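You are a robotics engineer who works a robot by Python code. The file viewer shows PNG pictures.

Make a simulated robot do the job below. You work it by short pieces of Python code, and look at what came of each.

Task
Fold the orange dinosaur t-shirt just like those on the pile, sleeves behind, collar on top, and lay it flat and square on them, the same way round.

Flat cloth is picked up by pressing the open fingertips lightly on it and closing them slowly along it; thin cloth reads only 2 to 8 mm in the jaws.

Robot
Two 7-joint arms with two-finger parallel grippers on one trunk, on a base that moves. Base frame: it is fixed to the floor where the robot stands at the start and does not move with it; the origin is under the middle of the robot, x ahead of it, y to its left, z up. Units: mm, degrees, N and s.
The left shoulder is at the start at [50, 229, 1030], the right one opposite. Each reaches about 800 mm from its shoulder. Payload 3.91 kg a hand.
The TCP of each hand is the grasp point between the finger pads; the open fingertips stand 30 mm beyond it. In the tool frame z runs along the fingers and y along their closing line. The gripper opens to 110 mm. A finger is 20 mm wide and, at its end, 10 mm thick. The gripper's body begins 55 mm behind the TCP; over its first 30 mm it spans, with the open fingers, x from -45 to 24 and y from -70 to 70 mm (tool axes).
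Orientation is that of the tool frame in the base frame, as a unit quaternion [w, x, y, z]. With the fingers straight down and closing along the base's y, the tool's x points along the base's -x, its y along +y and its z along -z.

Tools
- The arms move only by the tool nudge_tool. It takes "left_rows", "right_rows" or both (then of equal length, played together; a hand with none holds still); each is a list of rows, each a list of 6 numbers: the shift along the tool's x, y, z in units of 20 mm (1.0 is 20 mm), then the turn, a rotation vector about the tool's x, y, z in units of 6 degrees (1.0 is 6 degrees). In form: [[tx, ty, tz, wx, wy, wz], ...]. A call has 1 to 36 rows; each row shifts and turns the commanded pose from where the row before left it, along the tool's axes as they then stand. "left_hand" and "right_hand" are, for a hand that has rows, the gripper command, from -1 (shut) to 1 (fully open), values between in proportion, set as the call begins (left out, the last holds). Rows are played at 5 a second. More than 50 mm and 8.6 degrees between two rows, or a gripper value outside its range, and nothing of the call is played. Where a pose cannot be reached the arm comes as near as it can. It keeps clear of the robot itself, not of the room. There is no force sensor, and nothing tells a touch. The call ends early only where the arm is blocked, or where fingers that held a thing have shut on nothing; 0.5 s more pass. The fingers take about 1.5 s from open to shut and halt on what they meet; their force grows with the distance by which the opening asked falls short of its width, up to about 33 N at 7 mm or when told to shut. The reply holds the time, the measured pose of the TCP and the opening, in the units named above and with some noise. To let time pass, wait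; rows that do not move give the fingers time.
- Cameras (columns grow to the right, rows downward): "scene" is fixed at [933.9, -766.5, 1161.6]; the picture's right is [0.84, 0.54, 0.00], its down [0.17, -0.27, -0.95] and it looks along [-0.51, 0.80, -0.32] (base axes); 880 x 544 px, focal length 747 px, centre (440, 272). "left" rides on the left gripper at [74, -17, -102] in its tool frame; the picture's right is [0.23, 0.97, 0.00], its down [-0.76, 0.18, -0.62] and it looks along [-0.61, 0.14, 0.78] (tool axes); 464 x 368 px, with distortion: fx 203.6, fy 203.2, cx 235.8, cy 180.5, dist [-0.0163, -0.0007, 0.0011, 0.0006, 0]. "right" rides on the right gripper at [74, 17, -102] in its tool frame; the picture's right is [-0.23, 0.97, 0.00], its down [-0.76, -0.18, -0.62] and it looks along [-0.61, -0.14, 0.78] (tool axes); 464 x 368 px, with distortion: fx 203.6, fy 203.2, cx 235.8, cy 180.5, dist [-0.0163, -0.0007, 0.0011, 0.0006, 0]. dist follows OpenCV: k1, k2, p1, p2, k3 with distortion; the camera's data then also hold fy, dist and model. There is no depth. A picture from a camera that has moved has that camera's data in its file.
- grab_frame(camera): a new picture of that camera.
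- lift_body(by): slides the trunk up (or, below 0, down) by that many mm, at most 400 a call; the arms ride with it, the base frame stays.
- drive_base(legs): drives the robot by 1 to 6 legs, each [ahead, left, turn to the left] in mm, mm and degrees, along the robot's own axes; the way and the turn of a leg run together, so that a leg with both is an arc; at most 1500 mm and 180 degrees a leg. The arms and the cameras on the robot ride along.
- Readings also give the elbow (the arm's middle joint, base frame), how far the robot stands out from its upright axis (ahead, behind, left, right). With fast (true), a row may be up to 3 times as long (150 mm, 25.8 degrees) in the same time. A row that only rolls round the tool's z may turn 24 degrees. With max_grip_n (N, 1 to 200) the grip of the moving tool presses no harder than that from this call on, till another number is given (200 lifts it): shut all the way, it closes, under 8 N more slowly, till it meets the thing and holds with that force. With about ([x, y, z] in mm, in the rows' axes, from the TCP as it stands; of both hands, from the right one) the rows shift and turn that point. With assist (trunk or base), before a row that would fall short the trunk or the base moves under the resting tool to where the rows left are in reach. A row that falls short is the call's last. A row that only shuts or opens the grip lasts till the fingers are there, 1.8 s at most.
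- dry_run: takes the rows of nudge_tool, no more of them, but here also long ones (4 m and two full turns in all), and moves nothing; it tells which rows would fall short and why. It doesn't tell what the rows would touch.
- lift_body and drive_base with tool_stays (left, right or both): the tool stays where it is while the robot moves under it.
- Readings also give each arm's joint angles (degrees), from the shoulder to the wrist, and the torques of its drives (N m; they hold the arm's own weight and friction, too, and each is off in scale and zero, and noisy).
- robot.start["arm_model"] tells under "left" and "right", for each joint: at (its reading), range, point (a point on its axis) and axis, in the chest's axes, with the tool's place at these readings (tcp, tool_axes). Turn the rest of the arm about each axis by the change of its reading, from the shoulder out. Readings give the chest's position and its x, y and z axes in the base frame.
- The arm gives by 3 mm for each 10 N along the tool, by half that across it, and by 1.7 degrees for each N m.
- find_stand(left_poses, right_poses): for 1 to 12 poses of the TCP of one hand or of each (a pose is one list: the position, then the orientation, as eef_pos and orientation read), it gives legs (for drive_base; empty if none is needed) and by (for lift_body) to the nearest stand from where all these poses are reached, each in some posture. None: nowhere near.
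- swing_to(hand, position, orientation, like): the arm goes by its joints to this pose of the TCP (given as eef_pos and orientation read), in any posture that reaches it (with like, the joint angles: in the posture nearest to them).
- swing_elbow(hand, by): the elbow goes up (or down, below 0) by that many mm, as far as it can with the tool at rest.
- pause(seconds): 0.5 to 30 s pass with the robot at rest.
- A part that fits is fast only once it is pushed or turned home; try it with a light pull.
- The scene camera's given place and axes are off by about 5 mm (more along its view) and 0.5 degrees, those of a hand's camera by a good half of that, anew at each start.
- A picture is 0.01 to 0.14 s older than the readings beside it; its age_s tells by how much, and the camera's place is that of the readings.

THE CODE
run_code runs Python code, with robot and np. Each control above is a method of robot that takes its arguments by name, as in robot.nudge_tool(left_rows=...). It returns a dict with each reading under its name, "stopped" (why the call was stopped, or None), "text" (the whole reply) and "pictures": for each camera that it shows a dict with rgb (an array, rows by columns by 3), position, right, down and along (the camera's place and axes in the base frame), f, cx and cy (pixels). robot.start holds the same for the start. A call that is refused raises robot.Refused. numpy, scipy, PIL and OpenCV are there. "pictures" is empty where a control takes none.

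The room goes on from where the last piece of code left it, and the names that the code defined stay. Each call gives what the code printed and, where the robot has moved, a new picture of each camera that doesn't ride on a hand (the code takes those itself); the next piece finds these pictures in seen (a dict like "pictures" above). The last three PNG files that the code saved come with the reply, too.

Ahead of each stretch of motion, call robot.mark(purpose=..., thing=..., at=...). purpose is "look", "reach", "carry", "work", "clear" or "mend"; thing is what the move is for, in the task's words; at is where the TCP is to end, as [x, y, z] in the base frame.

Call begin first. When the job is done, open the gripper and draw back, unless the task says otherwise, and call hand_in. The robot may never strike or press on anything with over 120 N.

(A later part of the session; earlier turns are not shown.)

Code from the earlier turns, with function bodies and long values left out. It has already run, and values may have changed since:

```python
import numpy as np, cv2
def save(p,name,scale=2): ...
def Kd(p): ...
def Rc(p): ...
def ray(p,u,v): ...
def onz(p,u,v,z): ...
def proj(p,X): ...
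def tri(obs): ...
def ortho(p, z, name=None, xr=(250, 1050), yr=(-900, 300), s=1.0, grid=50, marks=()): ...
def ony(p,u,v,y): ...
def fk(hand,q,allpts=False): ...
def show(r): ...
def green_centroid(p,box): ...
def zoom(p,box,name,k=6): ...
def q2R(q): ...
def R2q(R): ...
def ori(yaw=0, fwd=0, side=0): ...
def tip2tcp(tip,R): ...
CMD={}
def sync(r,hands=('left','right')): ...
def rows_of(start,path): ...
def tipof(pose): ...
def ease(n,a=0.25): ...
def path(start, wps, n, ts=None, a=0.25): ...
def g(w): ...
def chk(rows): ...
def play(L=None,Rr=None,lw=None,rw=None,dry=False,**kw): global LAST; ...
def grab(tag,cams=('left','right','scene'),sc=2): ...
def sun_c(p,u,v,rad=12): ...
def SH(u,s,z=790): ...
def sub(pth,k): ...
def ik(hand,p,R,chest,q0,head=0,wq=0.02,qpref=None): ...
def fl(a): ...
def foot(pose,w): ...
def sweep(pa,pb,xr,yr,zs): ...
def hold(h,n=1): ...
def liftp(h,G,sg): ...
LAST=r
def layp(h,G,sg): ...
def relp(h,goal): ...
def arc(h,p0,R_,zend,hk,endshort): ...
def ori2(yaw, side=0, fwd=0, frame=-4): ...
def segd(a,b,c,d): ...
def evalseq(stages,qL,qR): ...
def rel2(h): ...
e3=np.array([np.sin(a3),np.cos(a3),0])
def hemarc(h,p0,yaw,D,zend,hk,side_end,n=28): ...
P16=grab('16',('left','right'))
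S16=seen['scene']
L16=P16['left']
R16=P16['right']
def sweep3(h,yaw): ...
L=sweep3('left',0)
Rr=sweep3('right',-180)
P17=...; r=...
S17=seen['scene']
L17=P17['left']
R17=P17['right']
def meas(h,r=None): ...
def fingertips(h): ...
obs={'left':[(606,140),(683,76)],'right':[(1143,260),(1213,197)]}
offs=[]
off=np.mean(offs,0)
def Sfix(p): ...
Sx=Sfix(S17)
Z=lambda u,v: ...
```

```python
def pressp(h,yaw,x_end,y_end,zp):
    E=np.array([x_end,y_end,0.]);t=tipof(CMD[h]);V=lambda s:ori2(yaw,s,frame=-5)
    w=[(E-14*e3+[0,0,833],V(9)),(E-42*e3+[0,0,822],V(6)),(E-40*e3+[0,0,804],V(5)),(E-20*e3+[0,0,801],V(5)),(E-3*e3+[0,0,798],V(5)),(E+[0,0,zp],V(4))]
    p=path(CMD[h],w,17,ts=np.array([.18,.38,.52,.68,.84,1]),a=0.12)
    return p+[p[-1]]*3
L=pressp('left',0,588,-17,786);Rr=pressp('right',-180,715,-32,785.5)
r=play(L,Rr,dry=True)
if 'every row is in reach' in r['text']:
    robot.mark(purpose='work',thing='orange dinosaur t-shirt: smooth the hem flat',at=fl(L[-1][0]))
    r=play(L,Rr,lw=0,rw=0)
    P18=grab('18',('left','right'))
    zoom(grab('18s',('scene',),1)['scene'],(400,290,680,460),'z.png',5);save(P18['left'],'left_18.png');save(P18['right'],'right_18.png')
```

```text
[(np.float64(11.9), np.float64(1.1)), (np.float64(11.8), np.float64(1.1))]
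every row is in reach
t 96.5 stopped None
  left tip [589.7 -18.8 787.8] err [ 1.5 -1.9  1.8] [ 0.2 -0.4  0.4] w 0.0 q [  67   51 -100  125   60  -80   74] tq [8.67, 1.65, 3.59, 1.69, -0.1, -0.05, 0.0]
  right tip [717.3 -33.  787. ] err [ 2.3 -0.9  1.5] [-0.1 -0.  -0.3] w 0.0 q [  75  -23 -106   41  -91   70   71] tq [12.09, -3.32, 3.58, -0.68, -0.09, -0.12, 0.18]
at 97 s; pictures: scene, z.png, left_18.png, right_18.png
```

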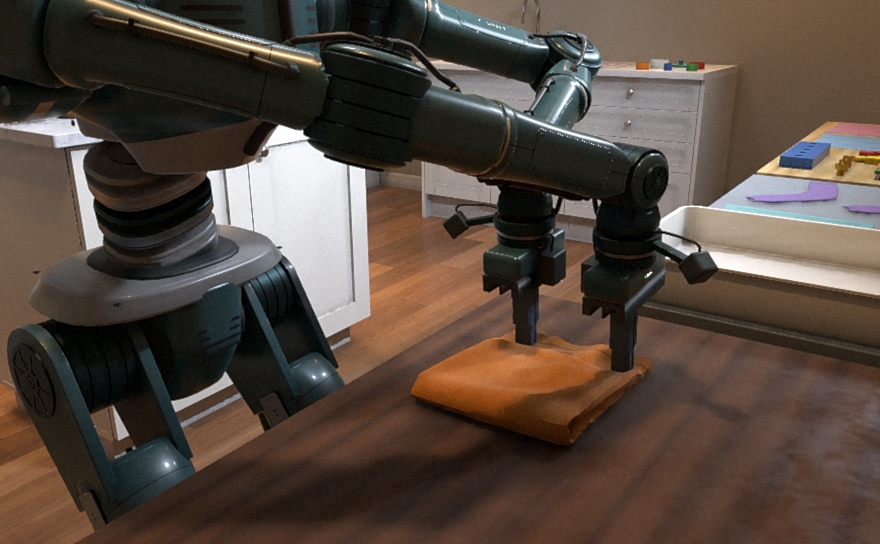

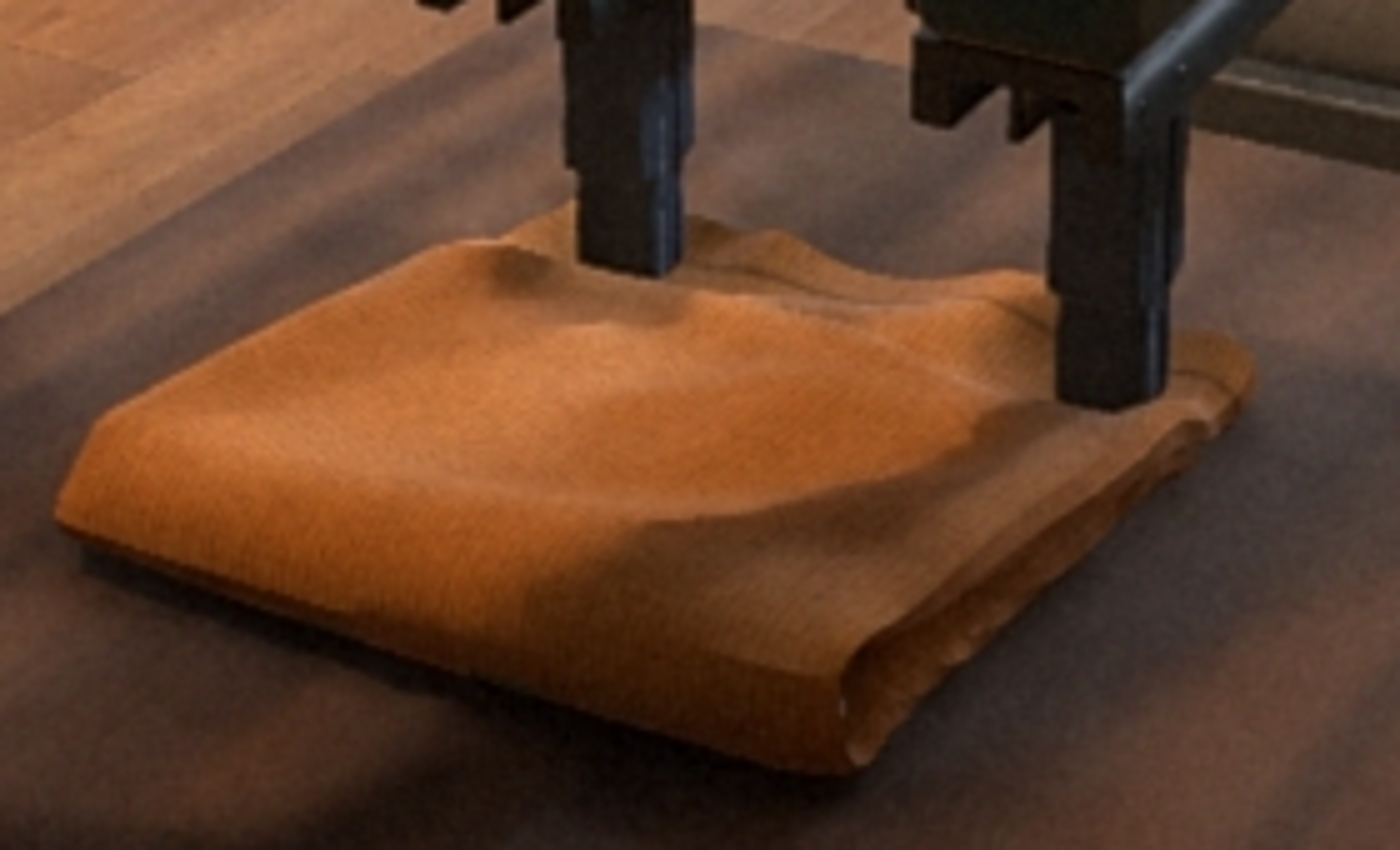

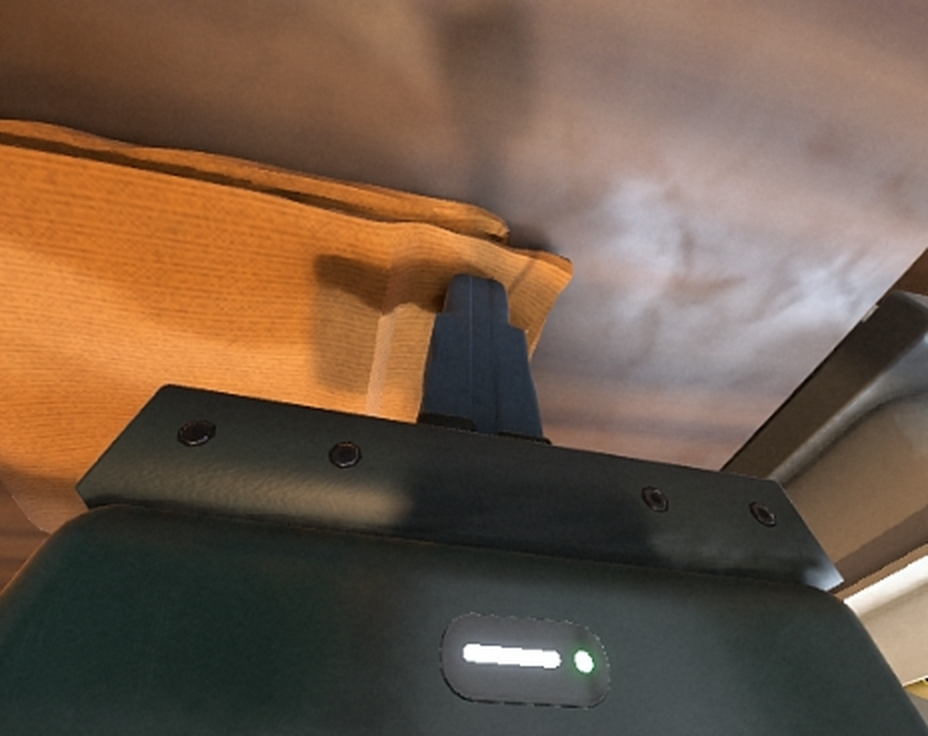

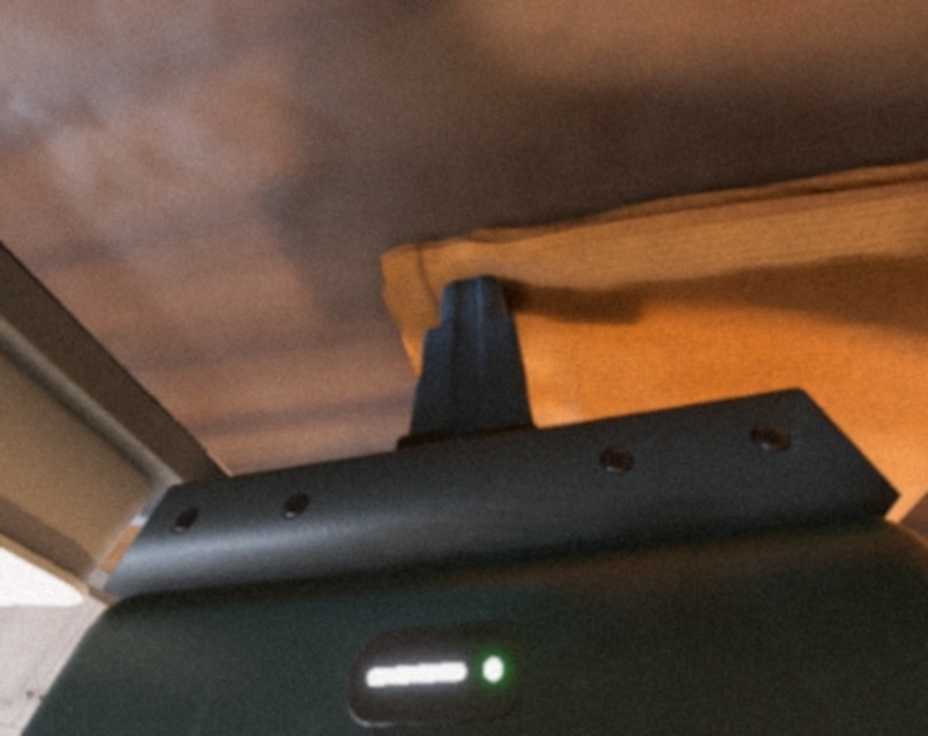

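```python
VN=lambda s,fr=-6:ori2(0,s,frame=fr)
VF=lambda s,fr=-6:ori2(-180,s,frame=fr)
HL=np.array([570,-186,824.]);HR=np.array([703,-202,824.])
def go(h,H,V):
    t=tipof(CMD[h])
    return path(CMD[h],[(t+[0,-3,28],V(4,-5)),(t*0.6+H*0.4+[0,0,48],V(6)),(H+[0,8,16],V(10)),(H,V(11))],13,a=0.25)
L=go('left',HL,VN);Rr=go('right',HR,VF)
r=play(L,Rr,dry=True)
if 'every row is in reach' in r['text']:
    robot.mark(purpose='reach',thing='orange dinosaur t-shirt, the two corners of its fold',at=fl(L[-1][0]))
    r=play(L,Rr,lw=34,rw=34)
    P19=grab('19',('left','right'))
    S19=grab('19s',('scene',),1)['scene']
    zoom(S19,(390,290,680,460),'z.png',5);save(P19['left'],'left_19.png');save(P19['right'],'right_19.png')
```

```text
[(np.float64(25.3), np.float64(0.9)), (np.float64(25.4), np.float64(0.9))]
every row is in reach
t 100.0 stopped None
  left tip [ 572.4 -187.5  823.1] err [ 2.4 -1.4 -0.8] [-0.2 -0.   0.5] w 34.0 q [ 71  14 -98 112  69 -97  96] tq [11.3, -0.93, 5.68, 1.75, -0.05, -0.15, -0.06]
  right tip [ 705.3 -202.6  825.2] err [ 2.3 -0.5  1.3] [-0.2  0.  -0.2] w 34.0 q [  84   17 -106   92  -95   62   82] tq [12.74, -0.36, 6.03, -0.09, -0.16, -0.27, 0.17]
at 100 s; pictures: scene, z.png, left_19.png, right_19.png
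```

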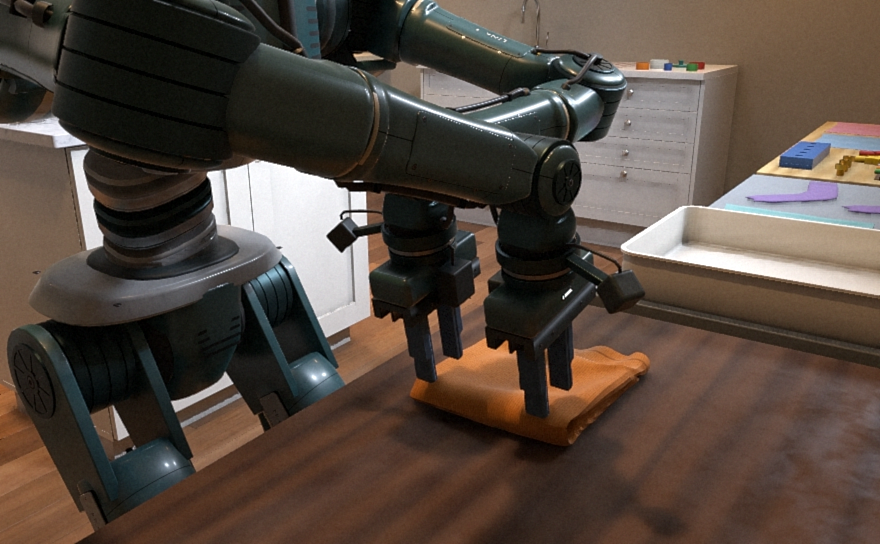

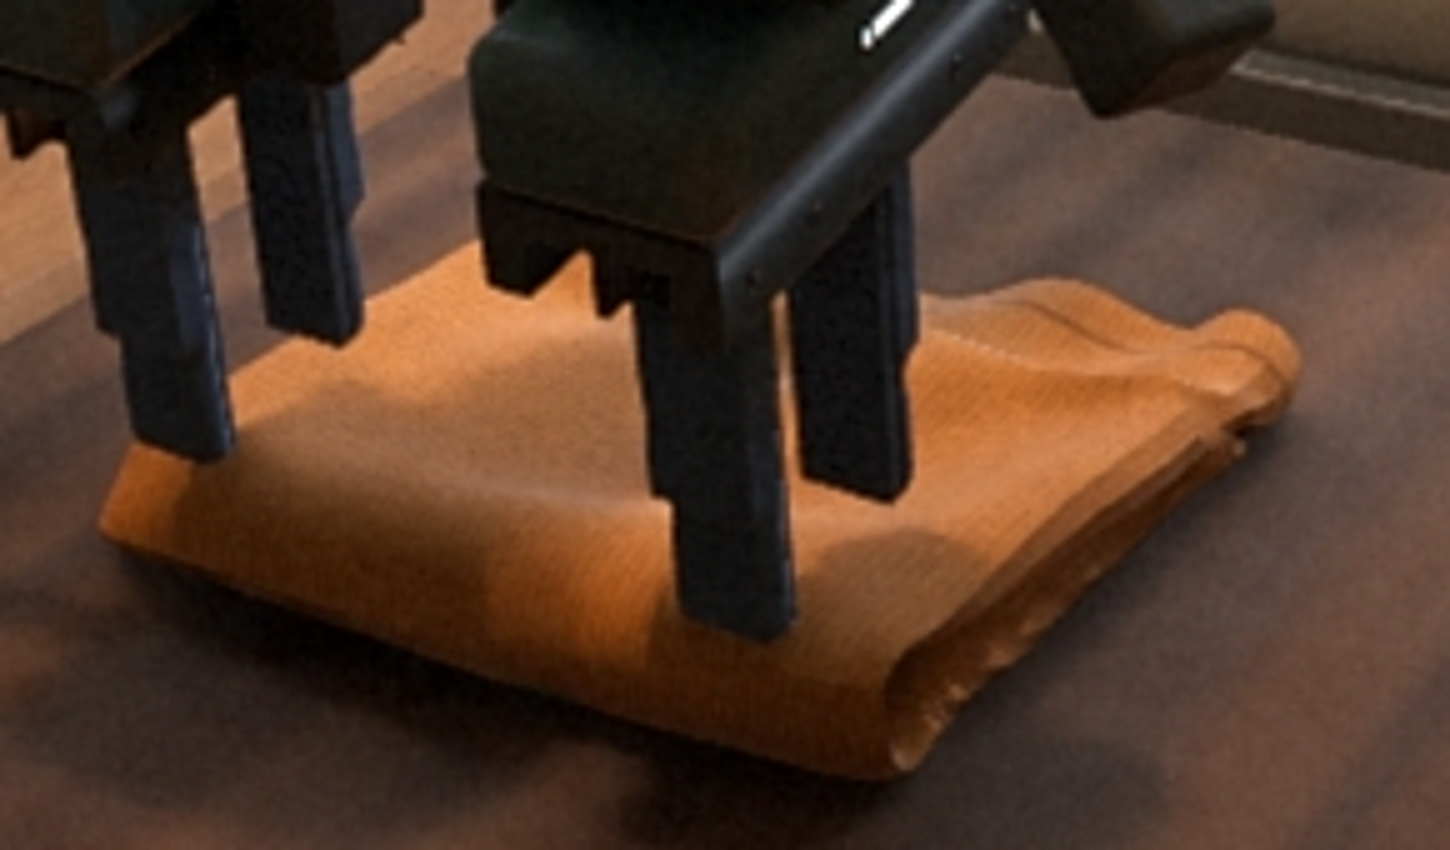

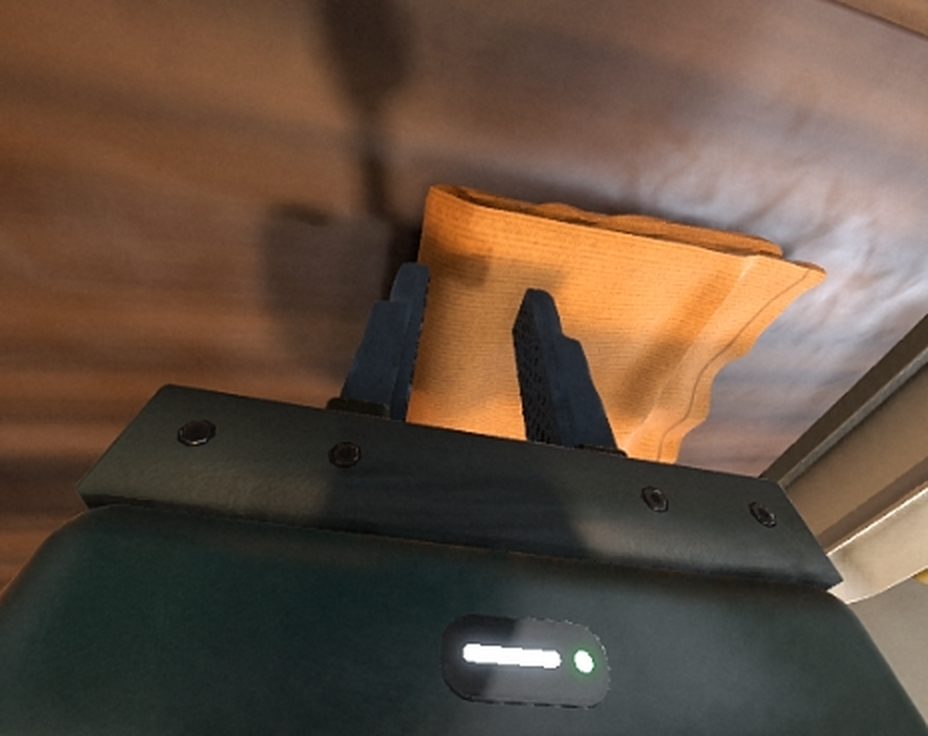

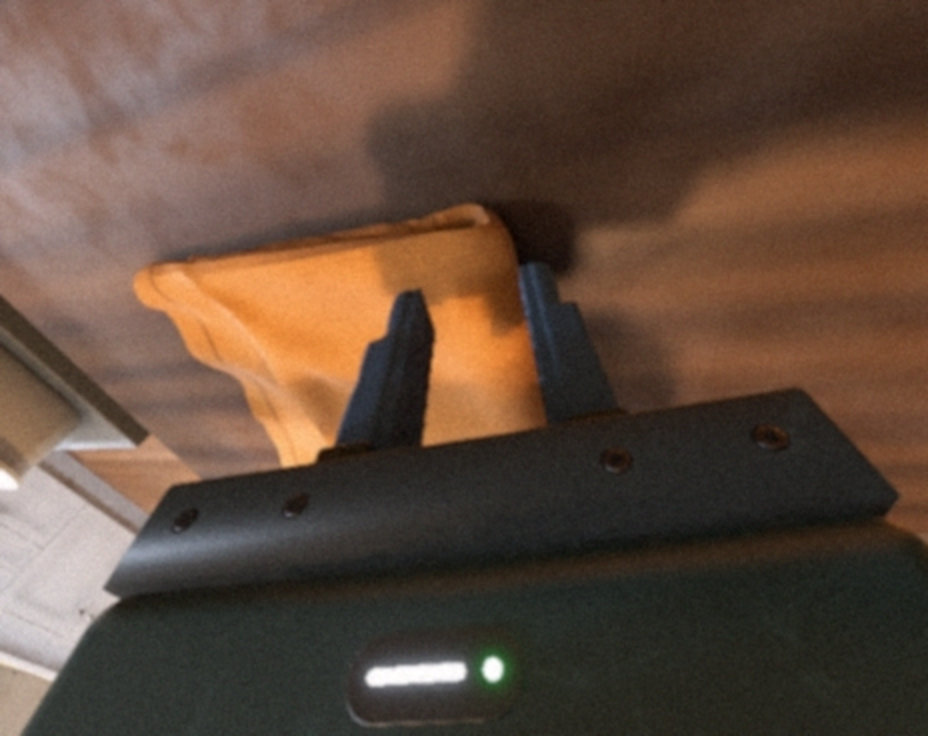

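```python
L19=P19['left'];R19=P19['right']
ortho(L19,792,'o_left.png',xr=(500,780),yr=(-270,50),s=3.5,marks=[np.r_[m[:2],0] for m in foot(meas('left'),34)])
ortho(R19,792,'o_right.png',xr=(500,780),yr=(-270,50),s=3.5,marks=[np.r_[m[:2],0] for m in foot(meas('right'),34)])
print(L19['position'],R19['position'])
print('near loop corner',tri([(L19,431/2,188/2),(L16,36/2,120/2)]))
print('near top edge',tri([(L19,755/2,256/2),(P18['left'],404/2,222/2)]))
```

```text
[ 495.7 -221.7  949.8] [ 773.3 -252.3  952. ]
near loop corner (array([ 546.17449186, -201.05982044,  789.70735152]), [1.0, 1.0])
near top edge (array([561.31773849, -44.35159974, 797.55839632]), [0.2, 0.2])
at 100 s; pictures: o_left.png, o_right.png
```

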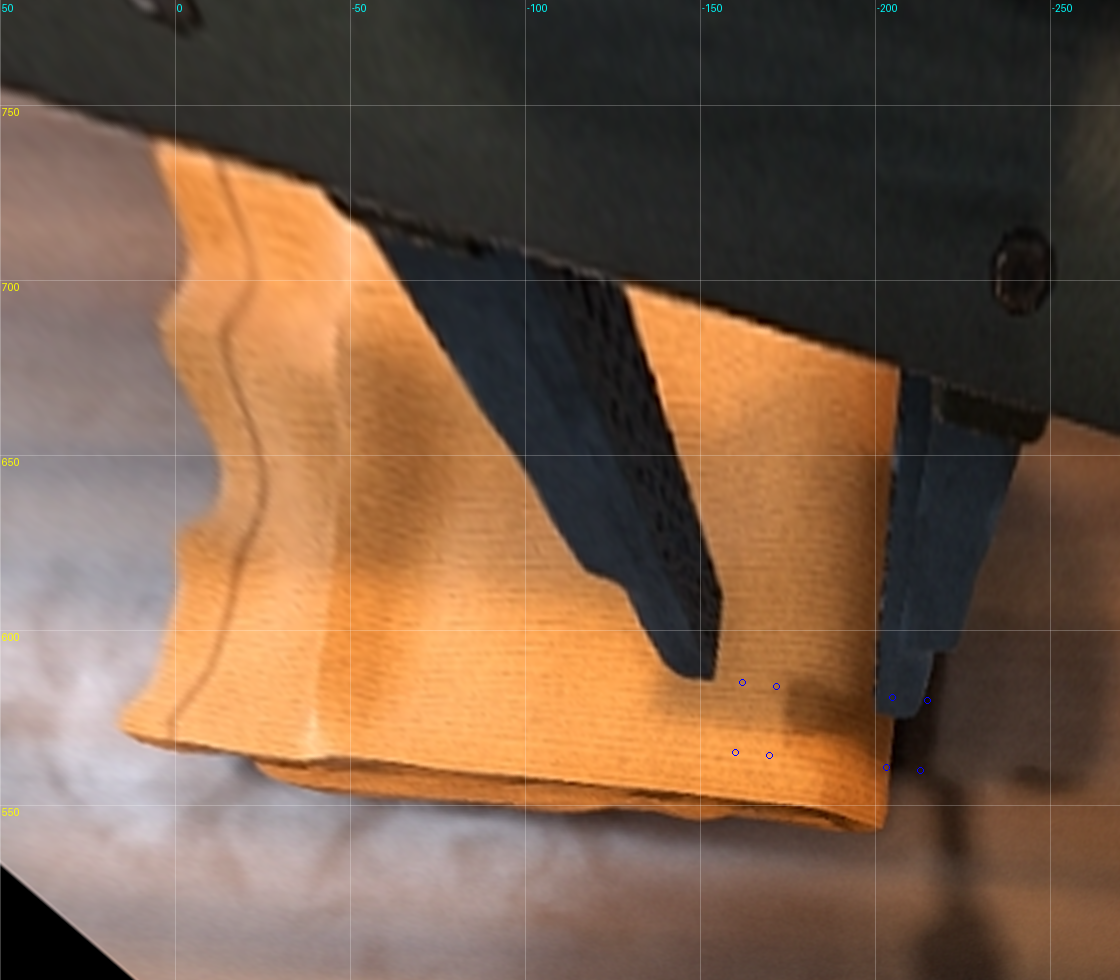

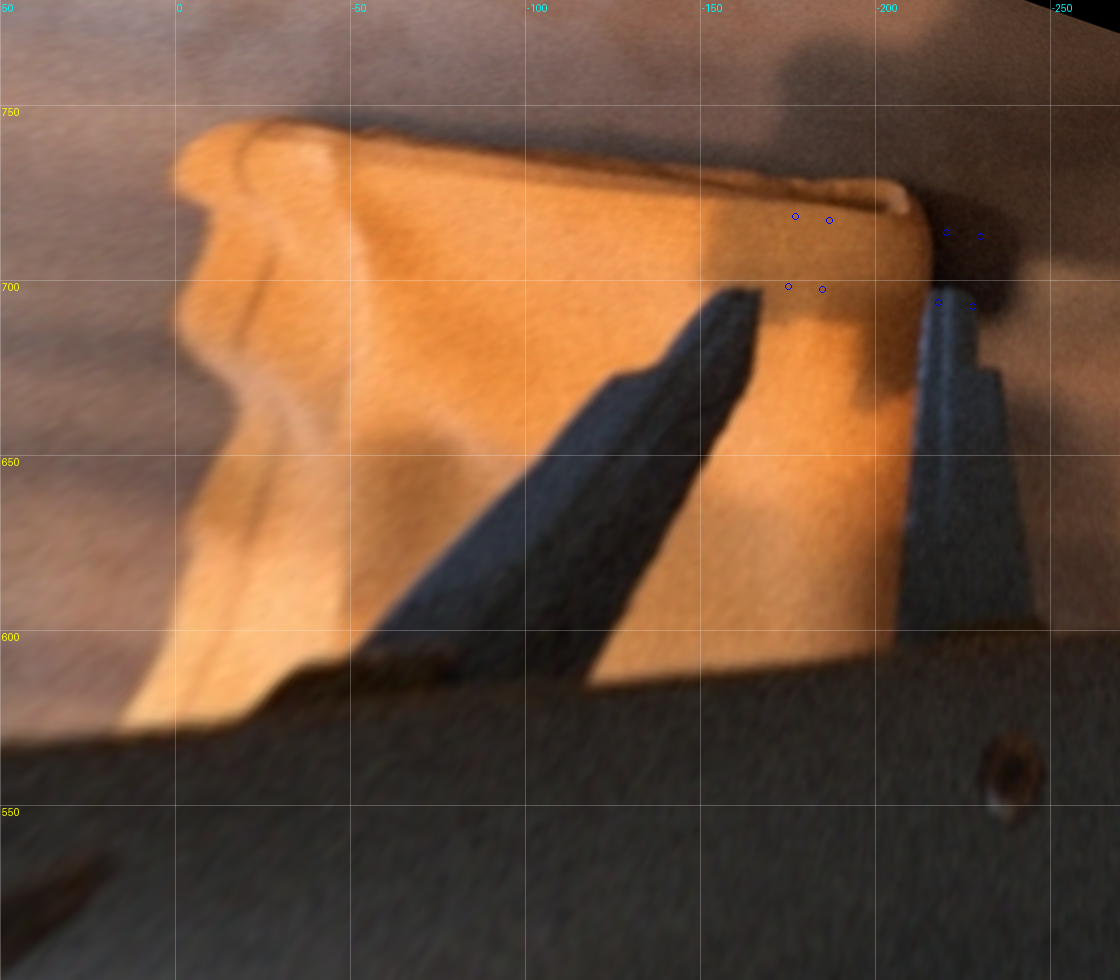

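```python
GL=np.array([569,-189.5,790.]);GR=np.array([700,-202.5,790.])
robot.mark(purpose='reach',thing='orange dinosaur t-shirt, the two corners of its fold',at=fl(tip2tcp(GL,VN(11))))
L=path(CMD['left'],[(GL+[0,-1,16],VN(11)),(GL,VN(11))],6,a=0.4);Rr=path(CMD['right'],[(GR+[0,-1,16],VF(11)),(GR,VF(11))],6,a=0.4)
r=play(L,Rr)
def look(tag,box=(390,290,680,460),k=5):
    Pn=grab(tag,('left','right','scene'))
    zoom(Pn['scene'],box,'z.png',k);save(Pn['left'],f'left_{tag}.png');save(Pn['right'],f'right_{tag}.png')
    return Pn
P20=look('20')
```

```text
t 101.5 stopped None
  left tip [ 571.8 -190.6  789.3] err [ 2.8 -1.1 -0.6] [-0.1 -0.   0.5] w 34.0 q [  68   13 -101  109   65  -94   95] tq [11.26, -0.7, 5.18, 2.45, -0.02, -0.08, -0.04]
  right tip [ 702.  -203.1  791. ] err [ 1.9 -0.4  1.1] [-0.3 -0.1 -0.1] w 34.0 q [  80   16 -108   90  -98   59   82] tq [12.9, -0.67, 5.84, -0.21, -0.14, -0.26, 0.14]
at 103 s; pictures: scene, z.png, left_20.png, right_20.png
```

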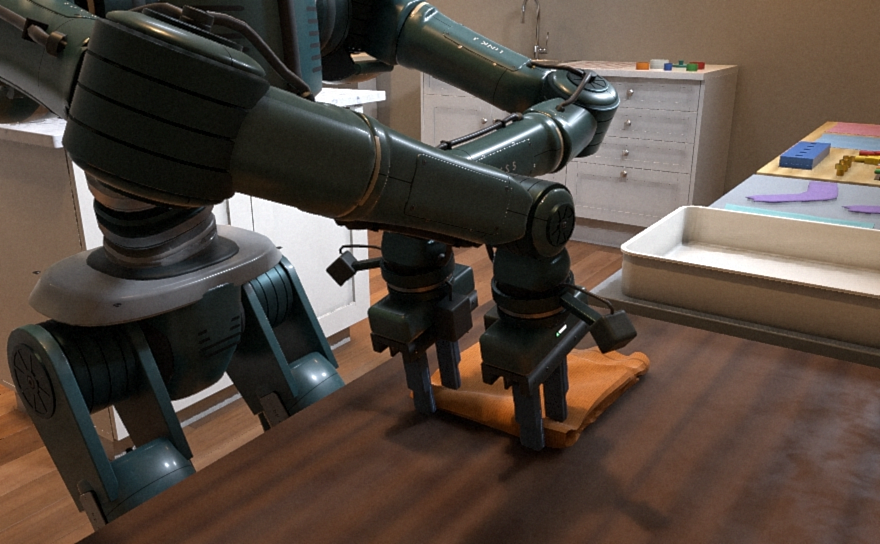

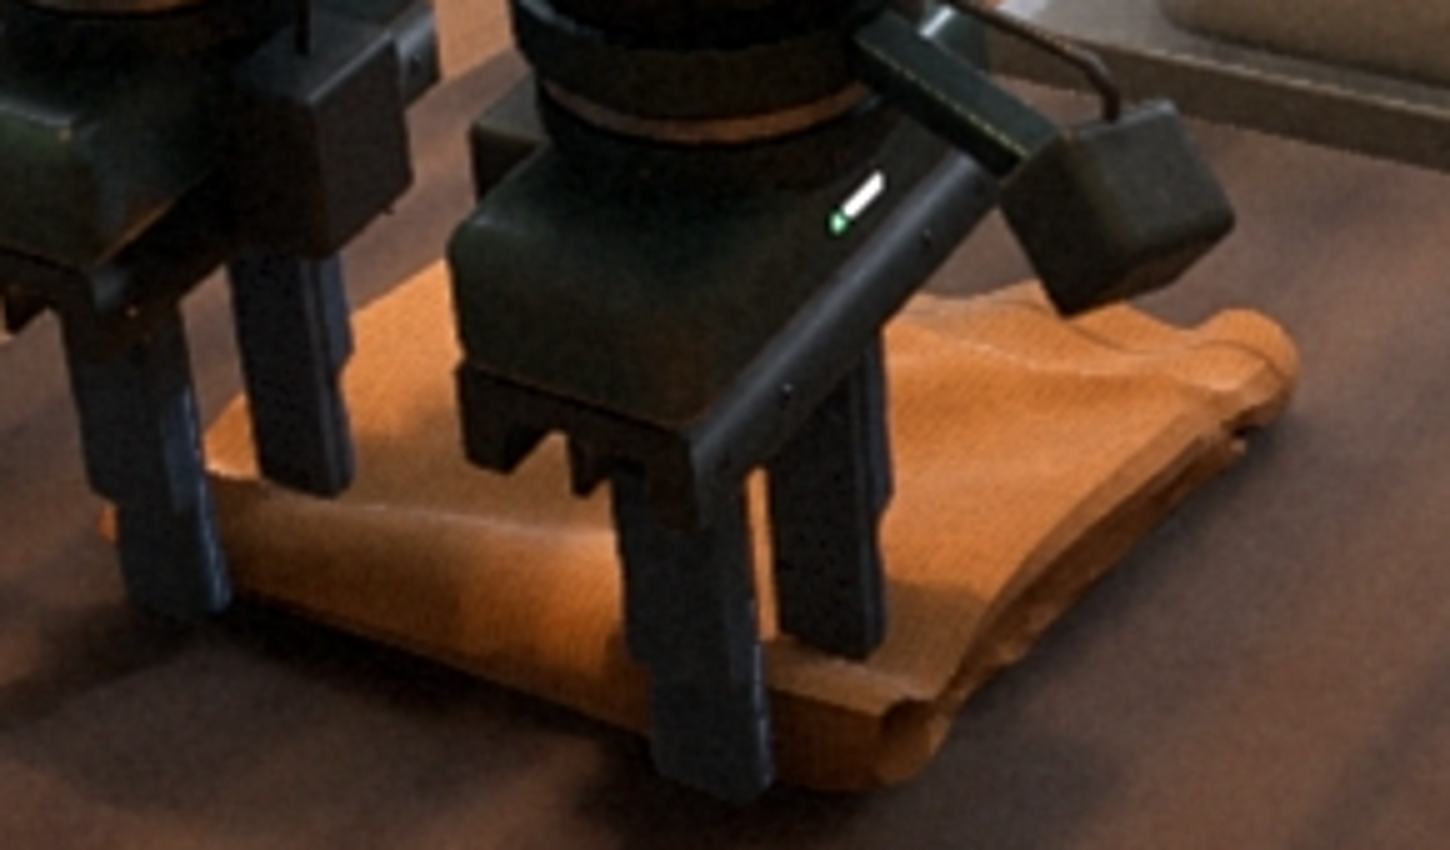

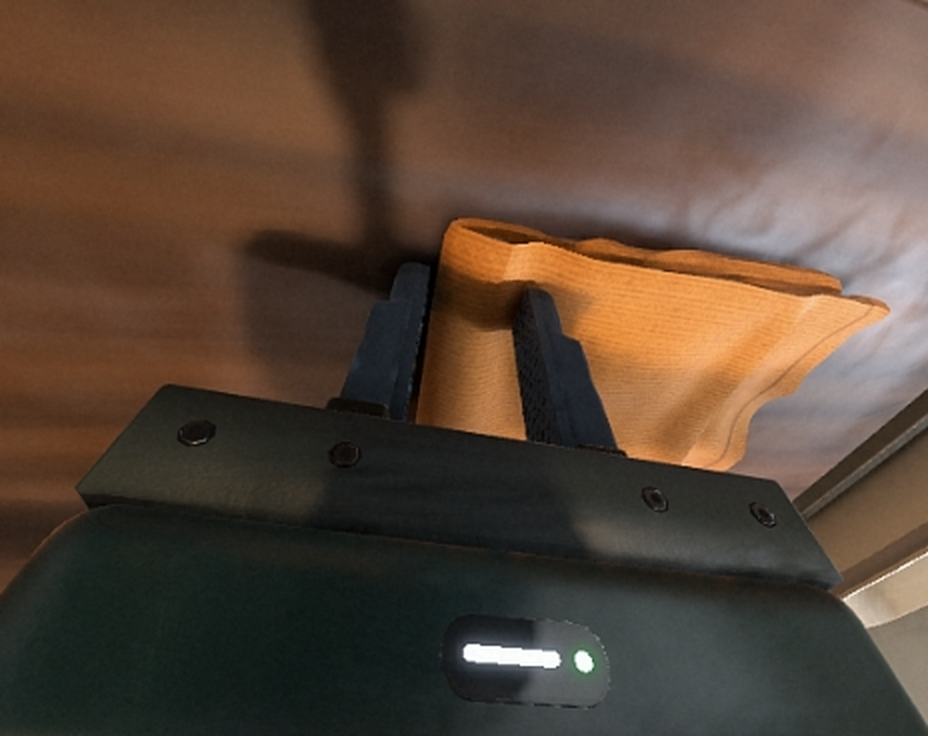

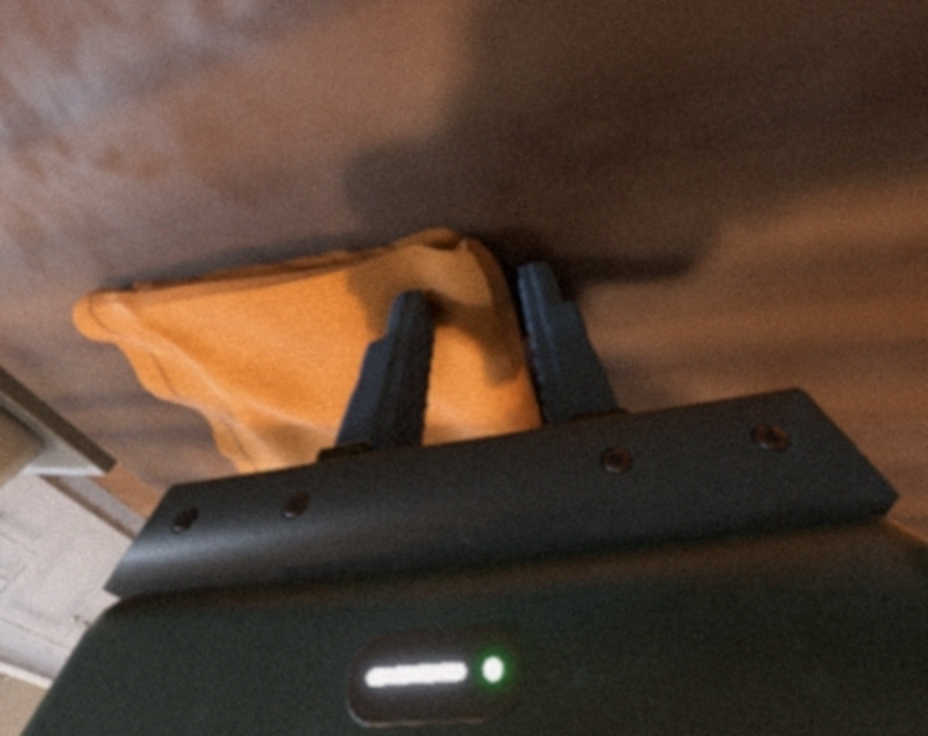

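```python
for w in [21,0]:
    r=play(hold('left',2),hold('right',2),lw=w,rw=w)
P21=look('21')
```

```text
t 104.3 stopped None
  left tip [ 571.9 -190.5  790.2] err [ 2.9 -1.   0.3] [-0.1 -0.2  0.5] w 21.2 q [  68   13 -101  109   65  -94   95] tq [11.09, -1.49, 4.85, 2.16, 0.03, 0.02, -0.02]
  right tip [ 701.9 -203.2  791.8] err [ 2.  -0.7  1.8] [ 0.   0.1 -0.2] w 21.2 q [  80   16 -108   90  -98   59   82] tq [13.22, -1.18, 5.53, -0.36, -0.1, -0.06, 0.14]
t 105.3 stopped None
  left tip [ 571.5 -190.8  790.3] err [ 2.4 -1.2  0.4] [-0.1 -0.3  0.4] w 7.5 q [  68   13 -101  109   65  -94   95] tq [10.4, -0.46, 4.32, 2.58, 0.17, -0.12, 0.0]
  right tip [ 701.5 -202.9  792.1] err [ 1.6 -0.4  2.1] [ 0.   0.1 -0.1] w 7.5 q [  80   16 -108   90  -98   59   82] tq [12.72, -0.03, 5.15, -0.38, -0.19, -0.01, 0.13]
at 106 s; pictures: scene, z.png, left_21.png, right_21.png
```

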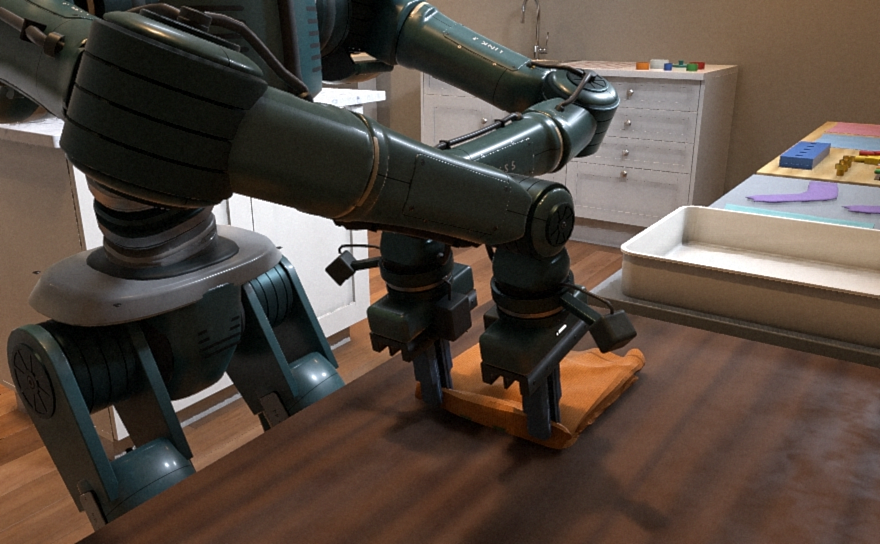

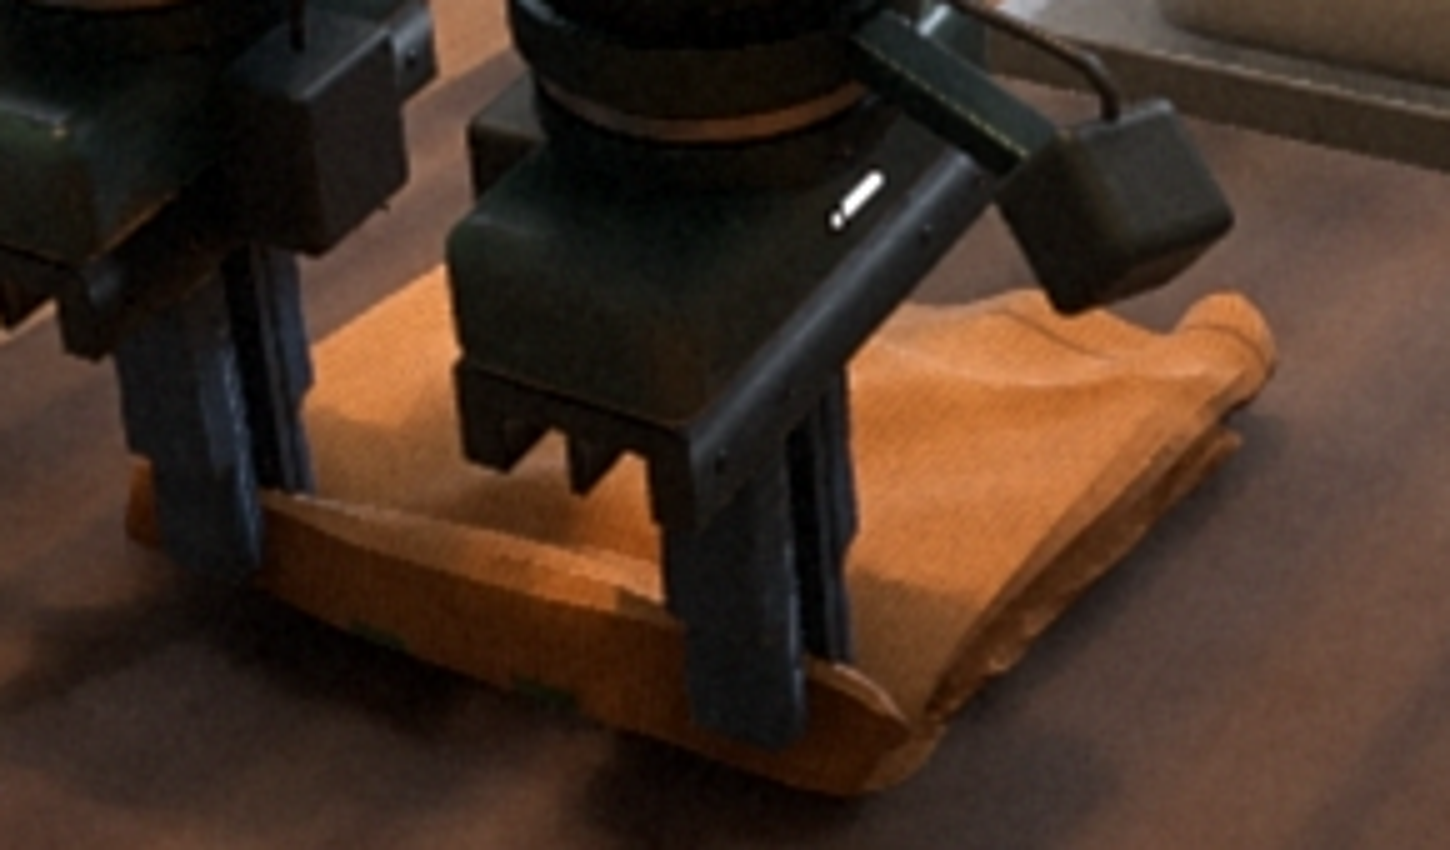

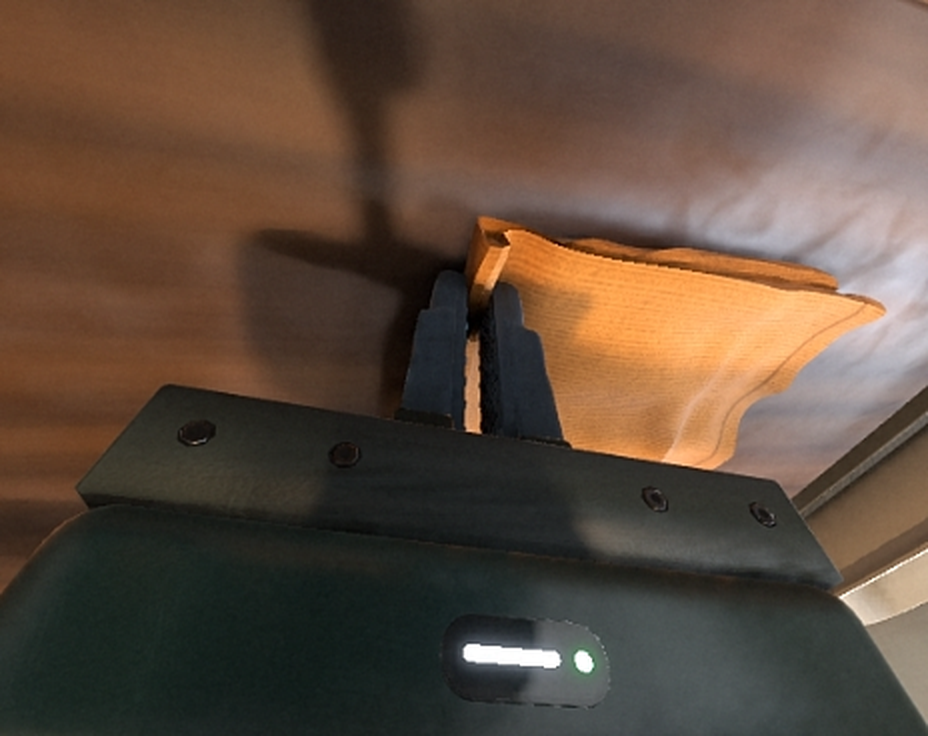

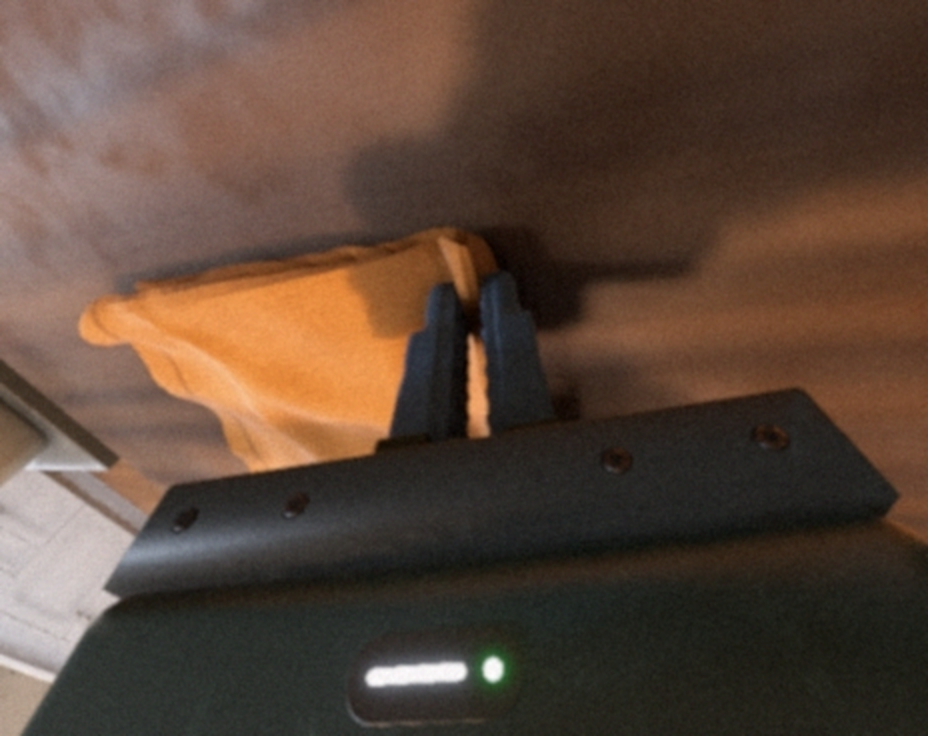

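```python
def pairpose(c,frame,side,half=65.7):
    a=np.radians(frame);e=np.array([np.cos(a),np.sin(a),0]);c=np.array(c,float)
    return (c-half*e,VN(side,frame)),(c+half*e,VF(side,frame))
def pairpath(wps,n,ts=None,a=0.25):
    pp=[pairpose(*w) for w in wps]
    if ts is None:
        c0=(tipof(CMD['left'])+tipof(CMD['right']))/2
        d=np.linalg.norm(np.diff(np.array([c0]+[w[0] for w in wps],float),axis=0),axis=1);ts=np.cumsum(d)
    return path(CMD['left'],[p[0] for p in pp],n,ts=np.array(ts,float),a=a),path(CMD['right'],[p[1] for p in pp],n,ts=np.array(ts,float),a=a)
print(np.linalg.norm(tipof(CMD['left'])-tipof(CMD['right'])))
L,Rr=pairpath([([635,-192,830],-5.7,12,66),([637,-180,920],-5.5,10,66),([640,-185,1005],-5,4,66),([648,-225,1058],-4.5,0,66),([655,-290,1068],-4,0,66)],22)
r=play(L,Rr,dry=True)
if 'every row is in reach' in r['text']:
    robot.mark(purpose='carry',thing='folded orange dinosaur t-shirt to the pile',at=fl(L[-1][0]))
    r=play(L,Rr)
    P22=look('22',(380,90,720,440),3)
```

```text
131.64345787011217
[(np.float64(23.3), np.float64(1.5)), (np.float64(23.1), np.float64(1.5))]
every row is in reach
t 110.6 stopped None
  left tip [ 591.8 -286.6 1066.7] err [ 2.7 -1.4 -1.3] [0.4 0.2 0.2] w 7.1 q [102   2 -80 100 104 -99  96] tq [12.34, 1.27, 6.4, -0.65, 0.17, 0.11, 0.02]
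  right tip [ 722.2 -295.4 1069.2] err [ 1.5 -0.8  1.2] [ 0.   0.1 -0.2] w 7.0 q [108  26 -93  94 -73  94  71] tq [13.43, -0.56, 5.96, -3.15, -0.37, -0.05, 0.19]
at 112 s; pictures: scene, z.png, left_22.png, right_22.png
```

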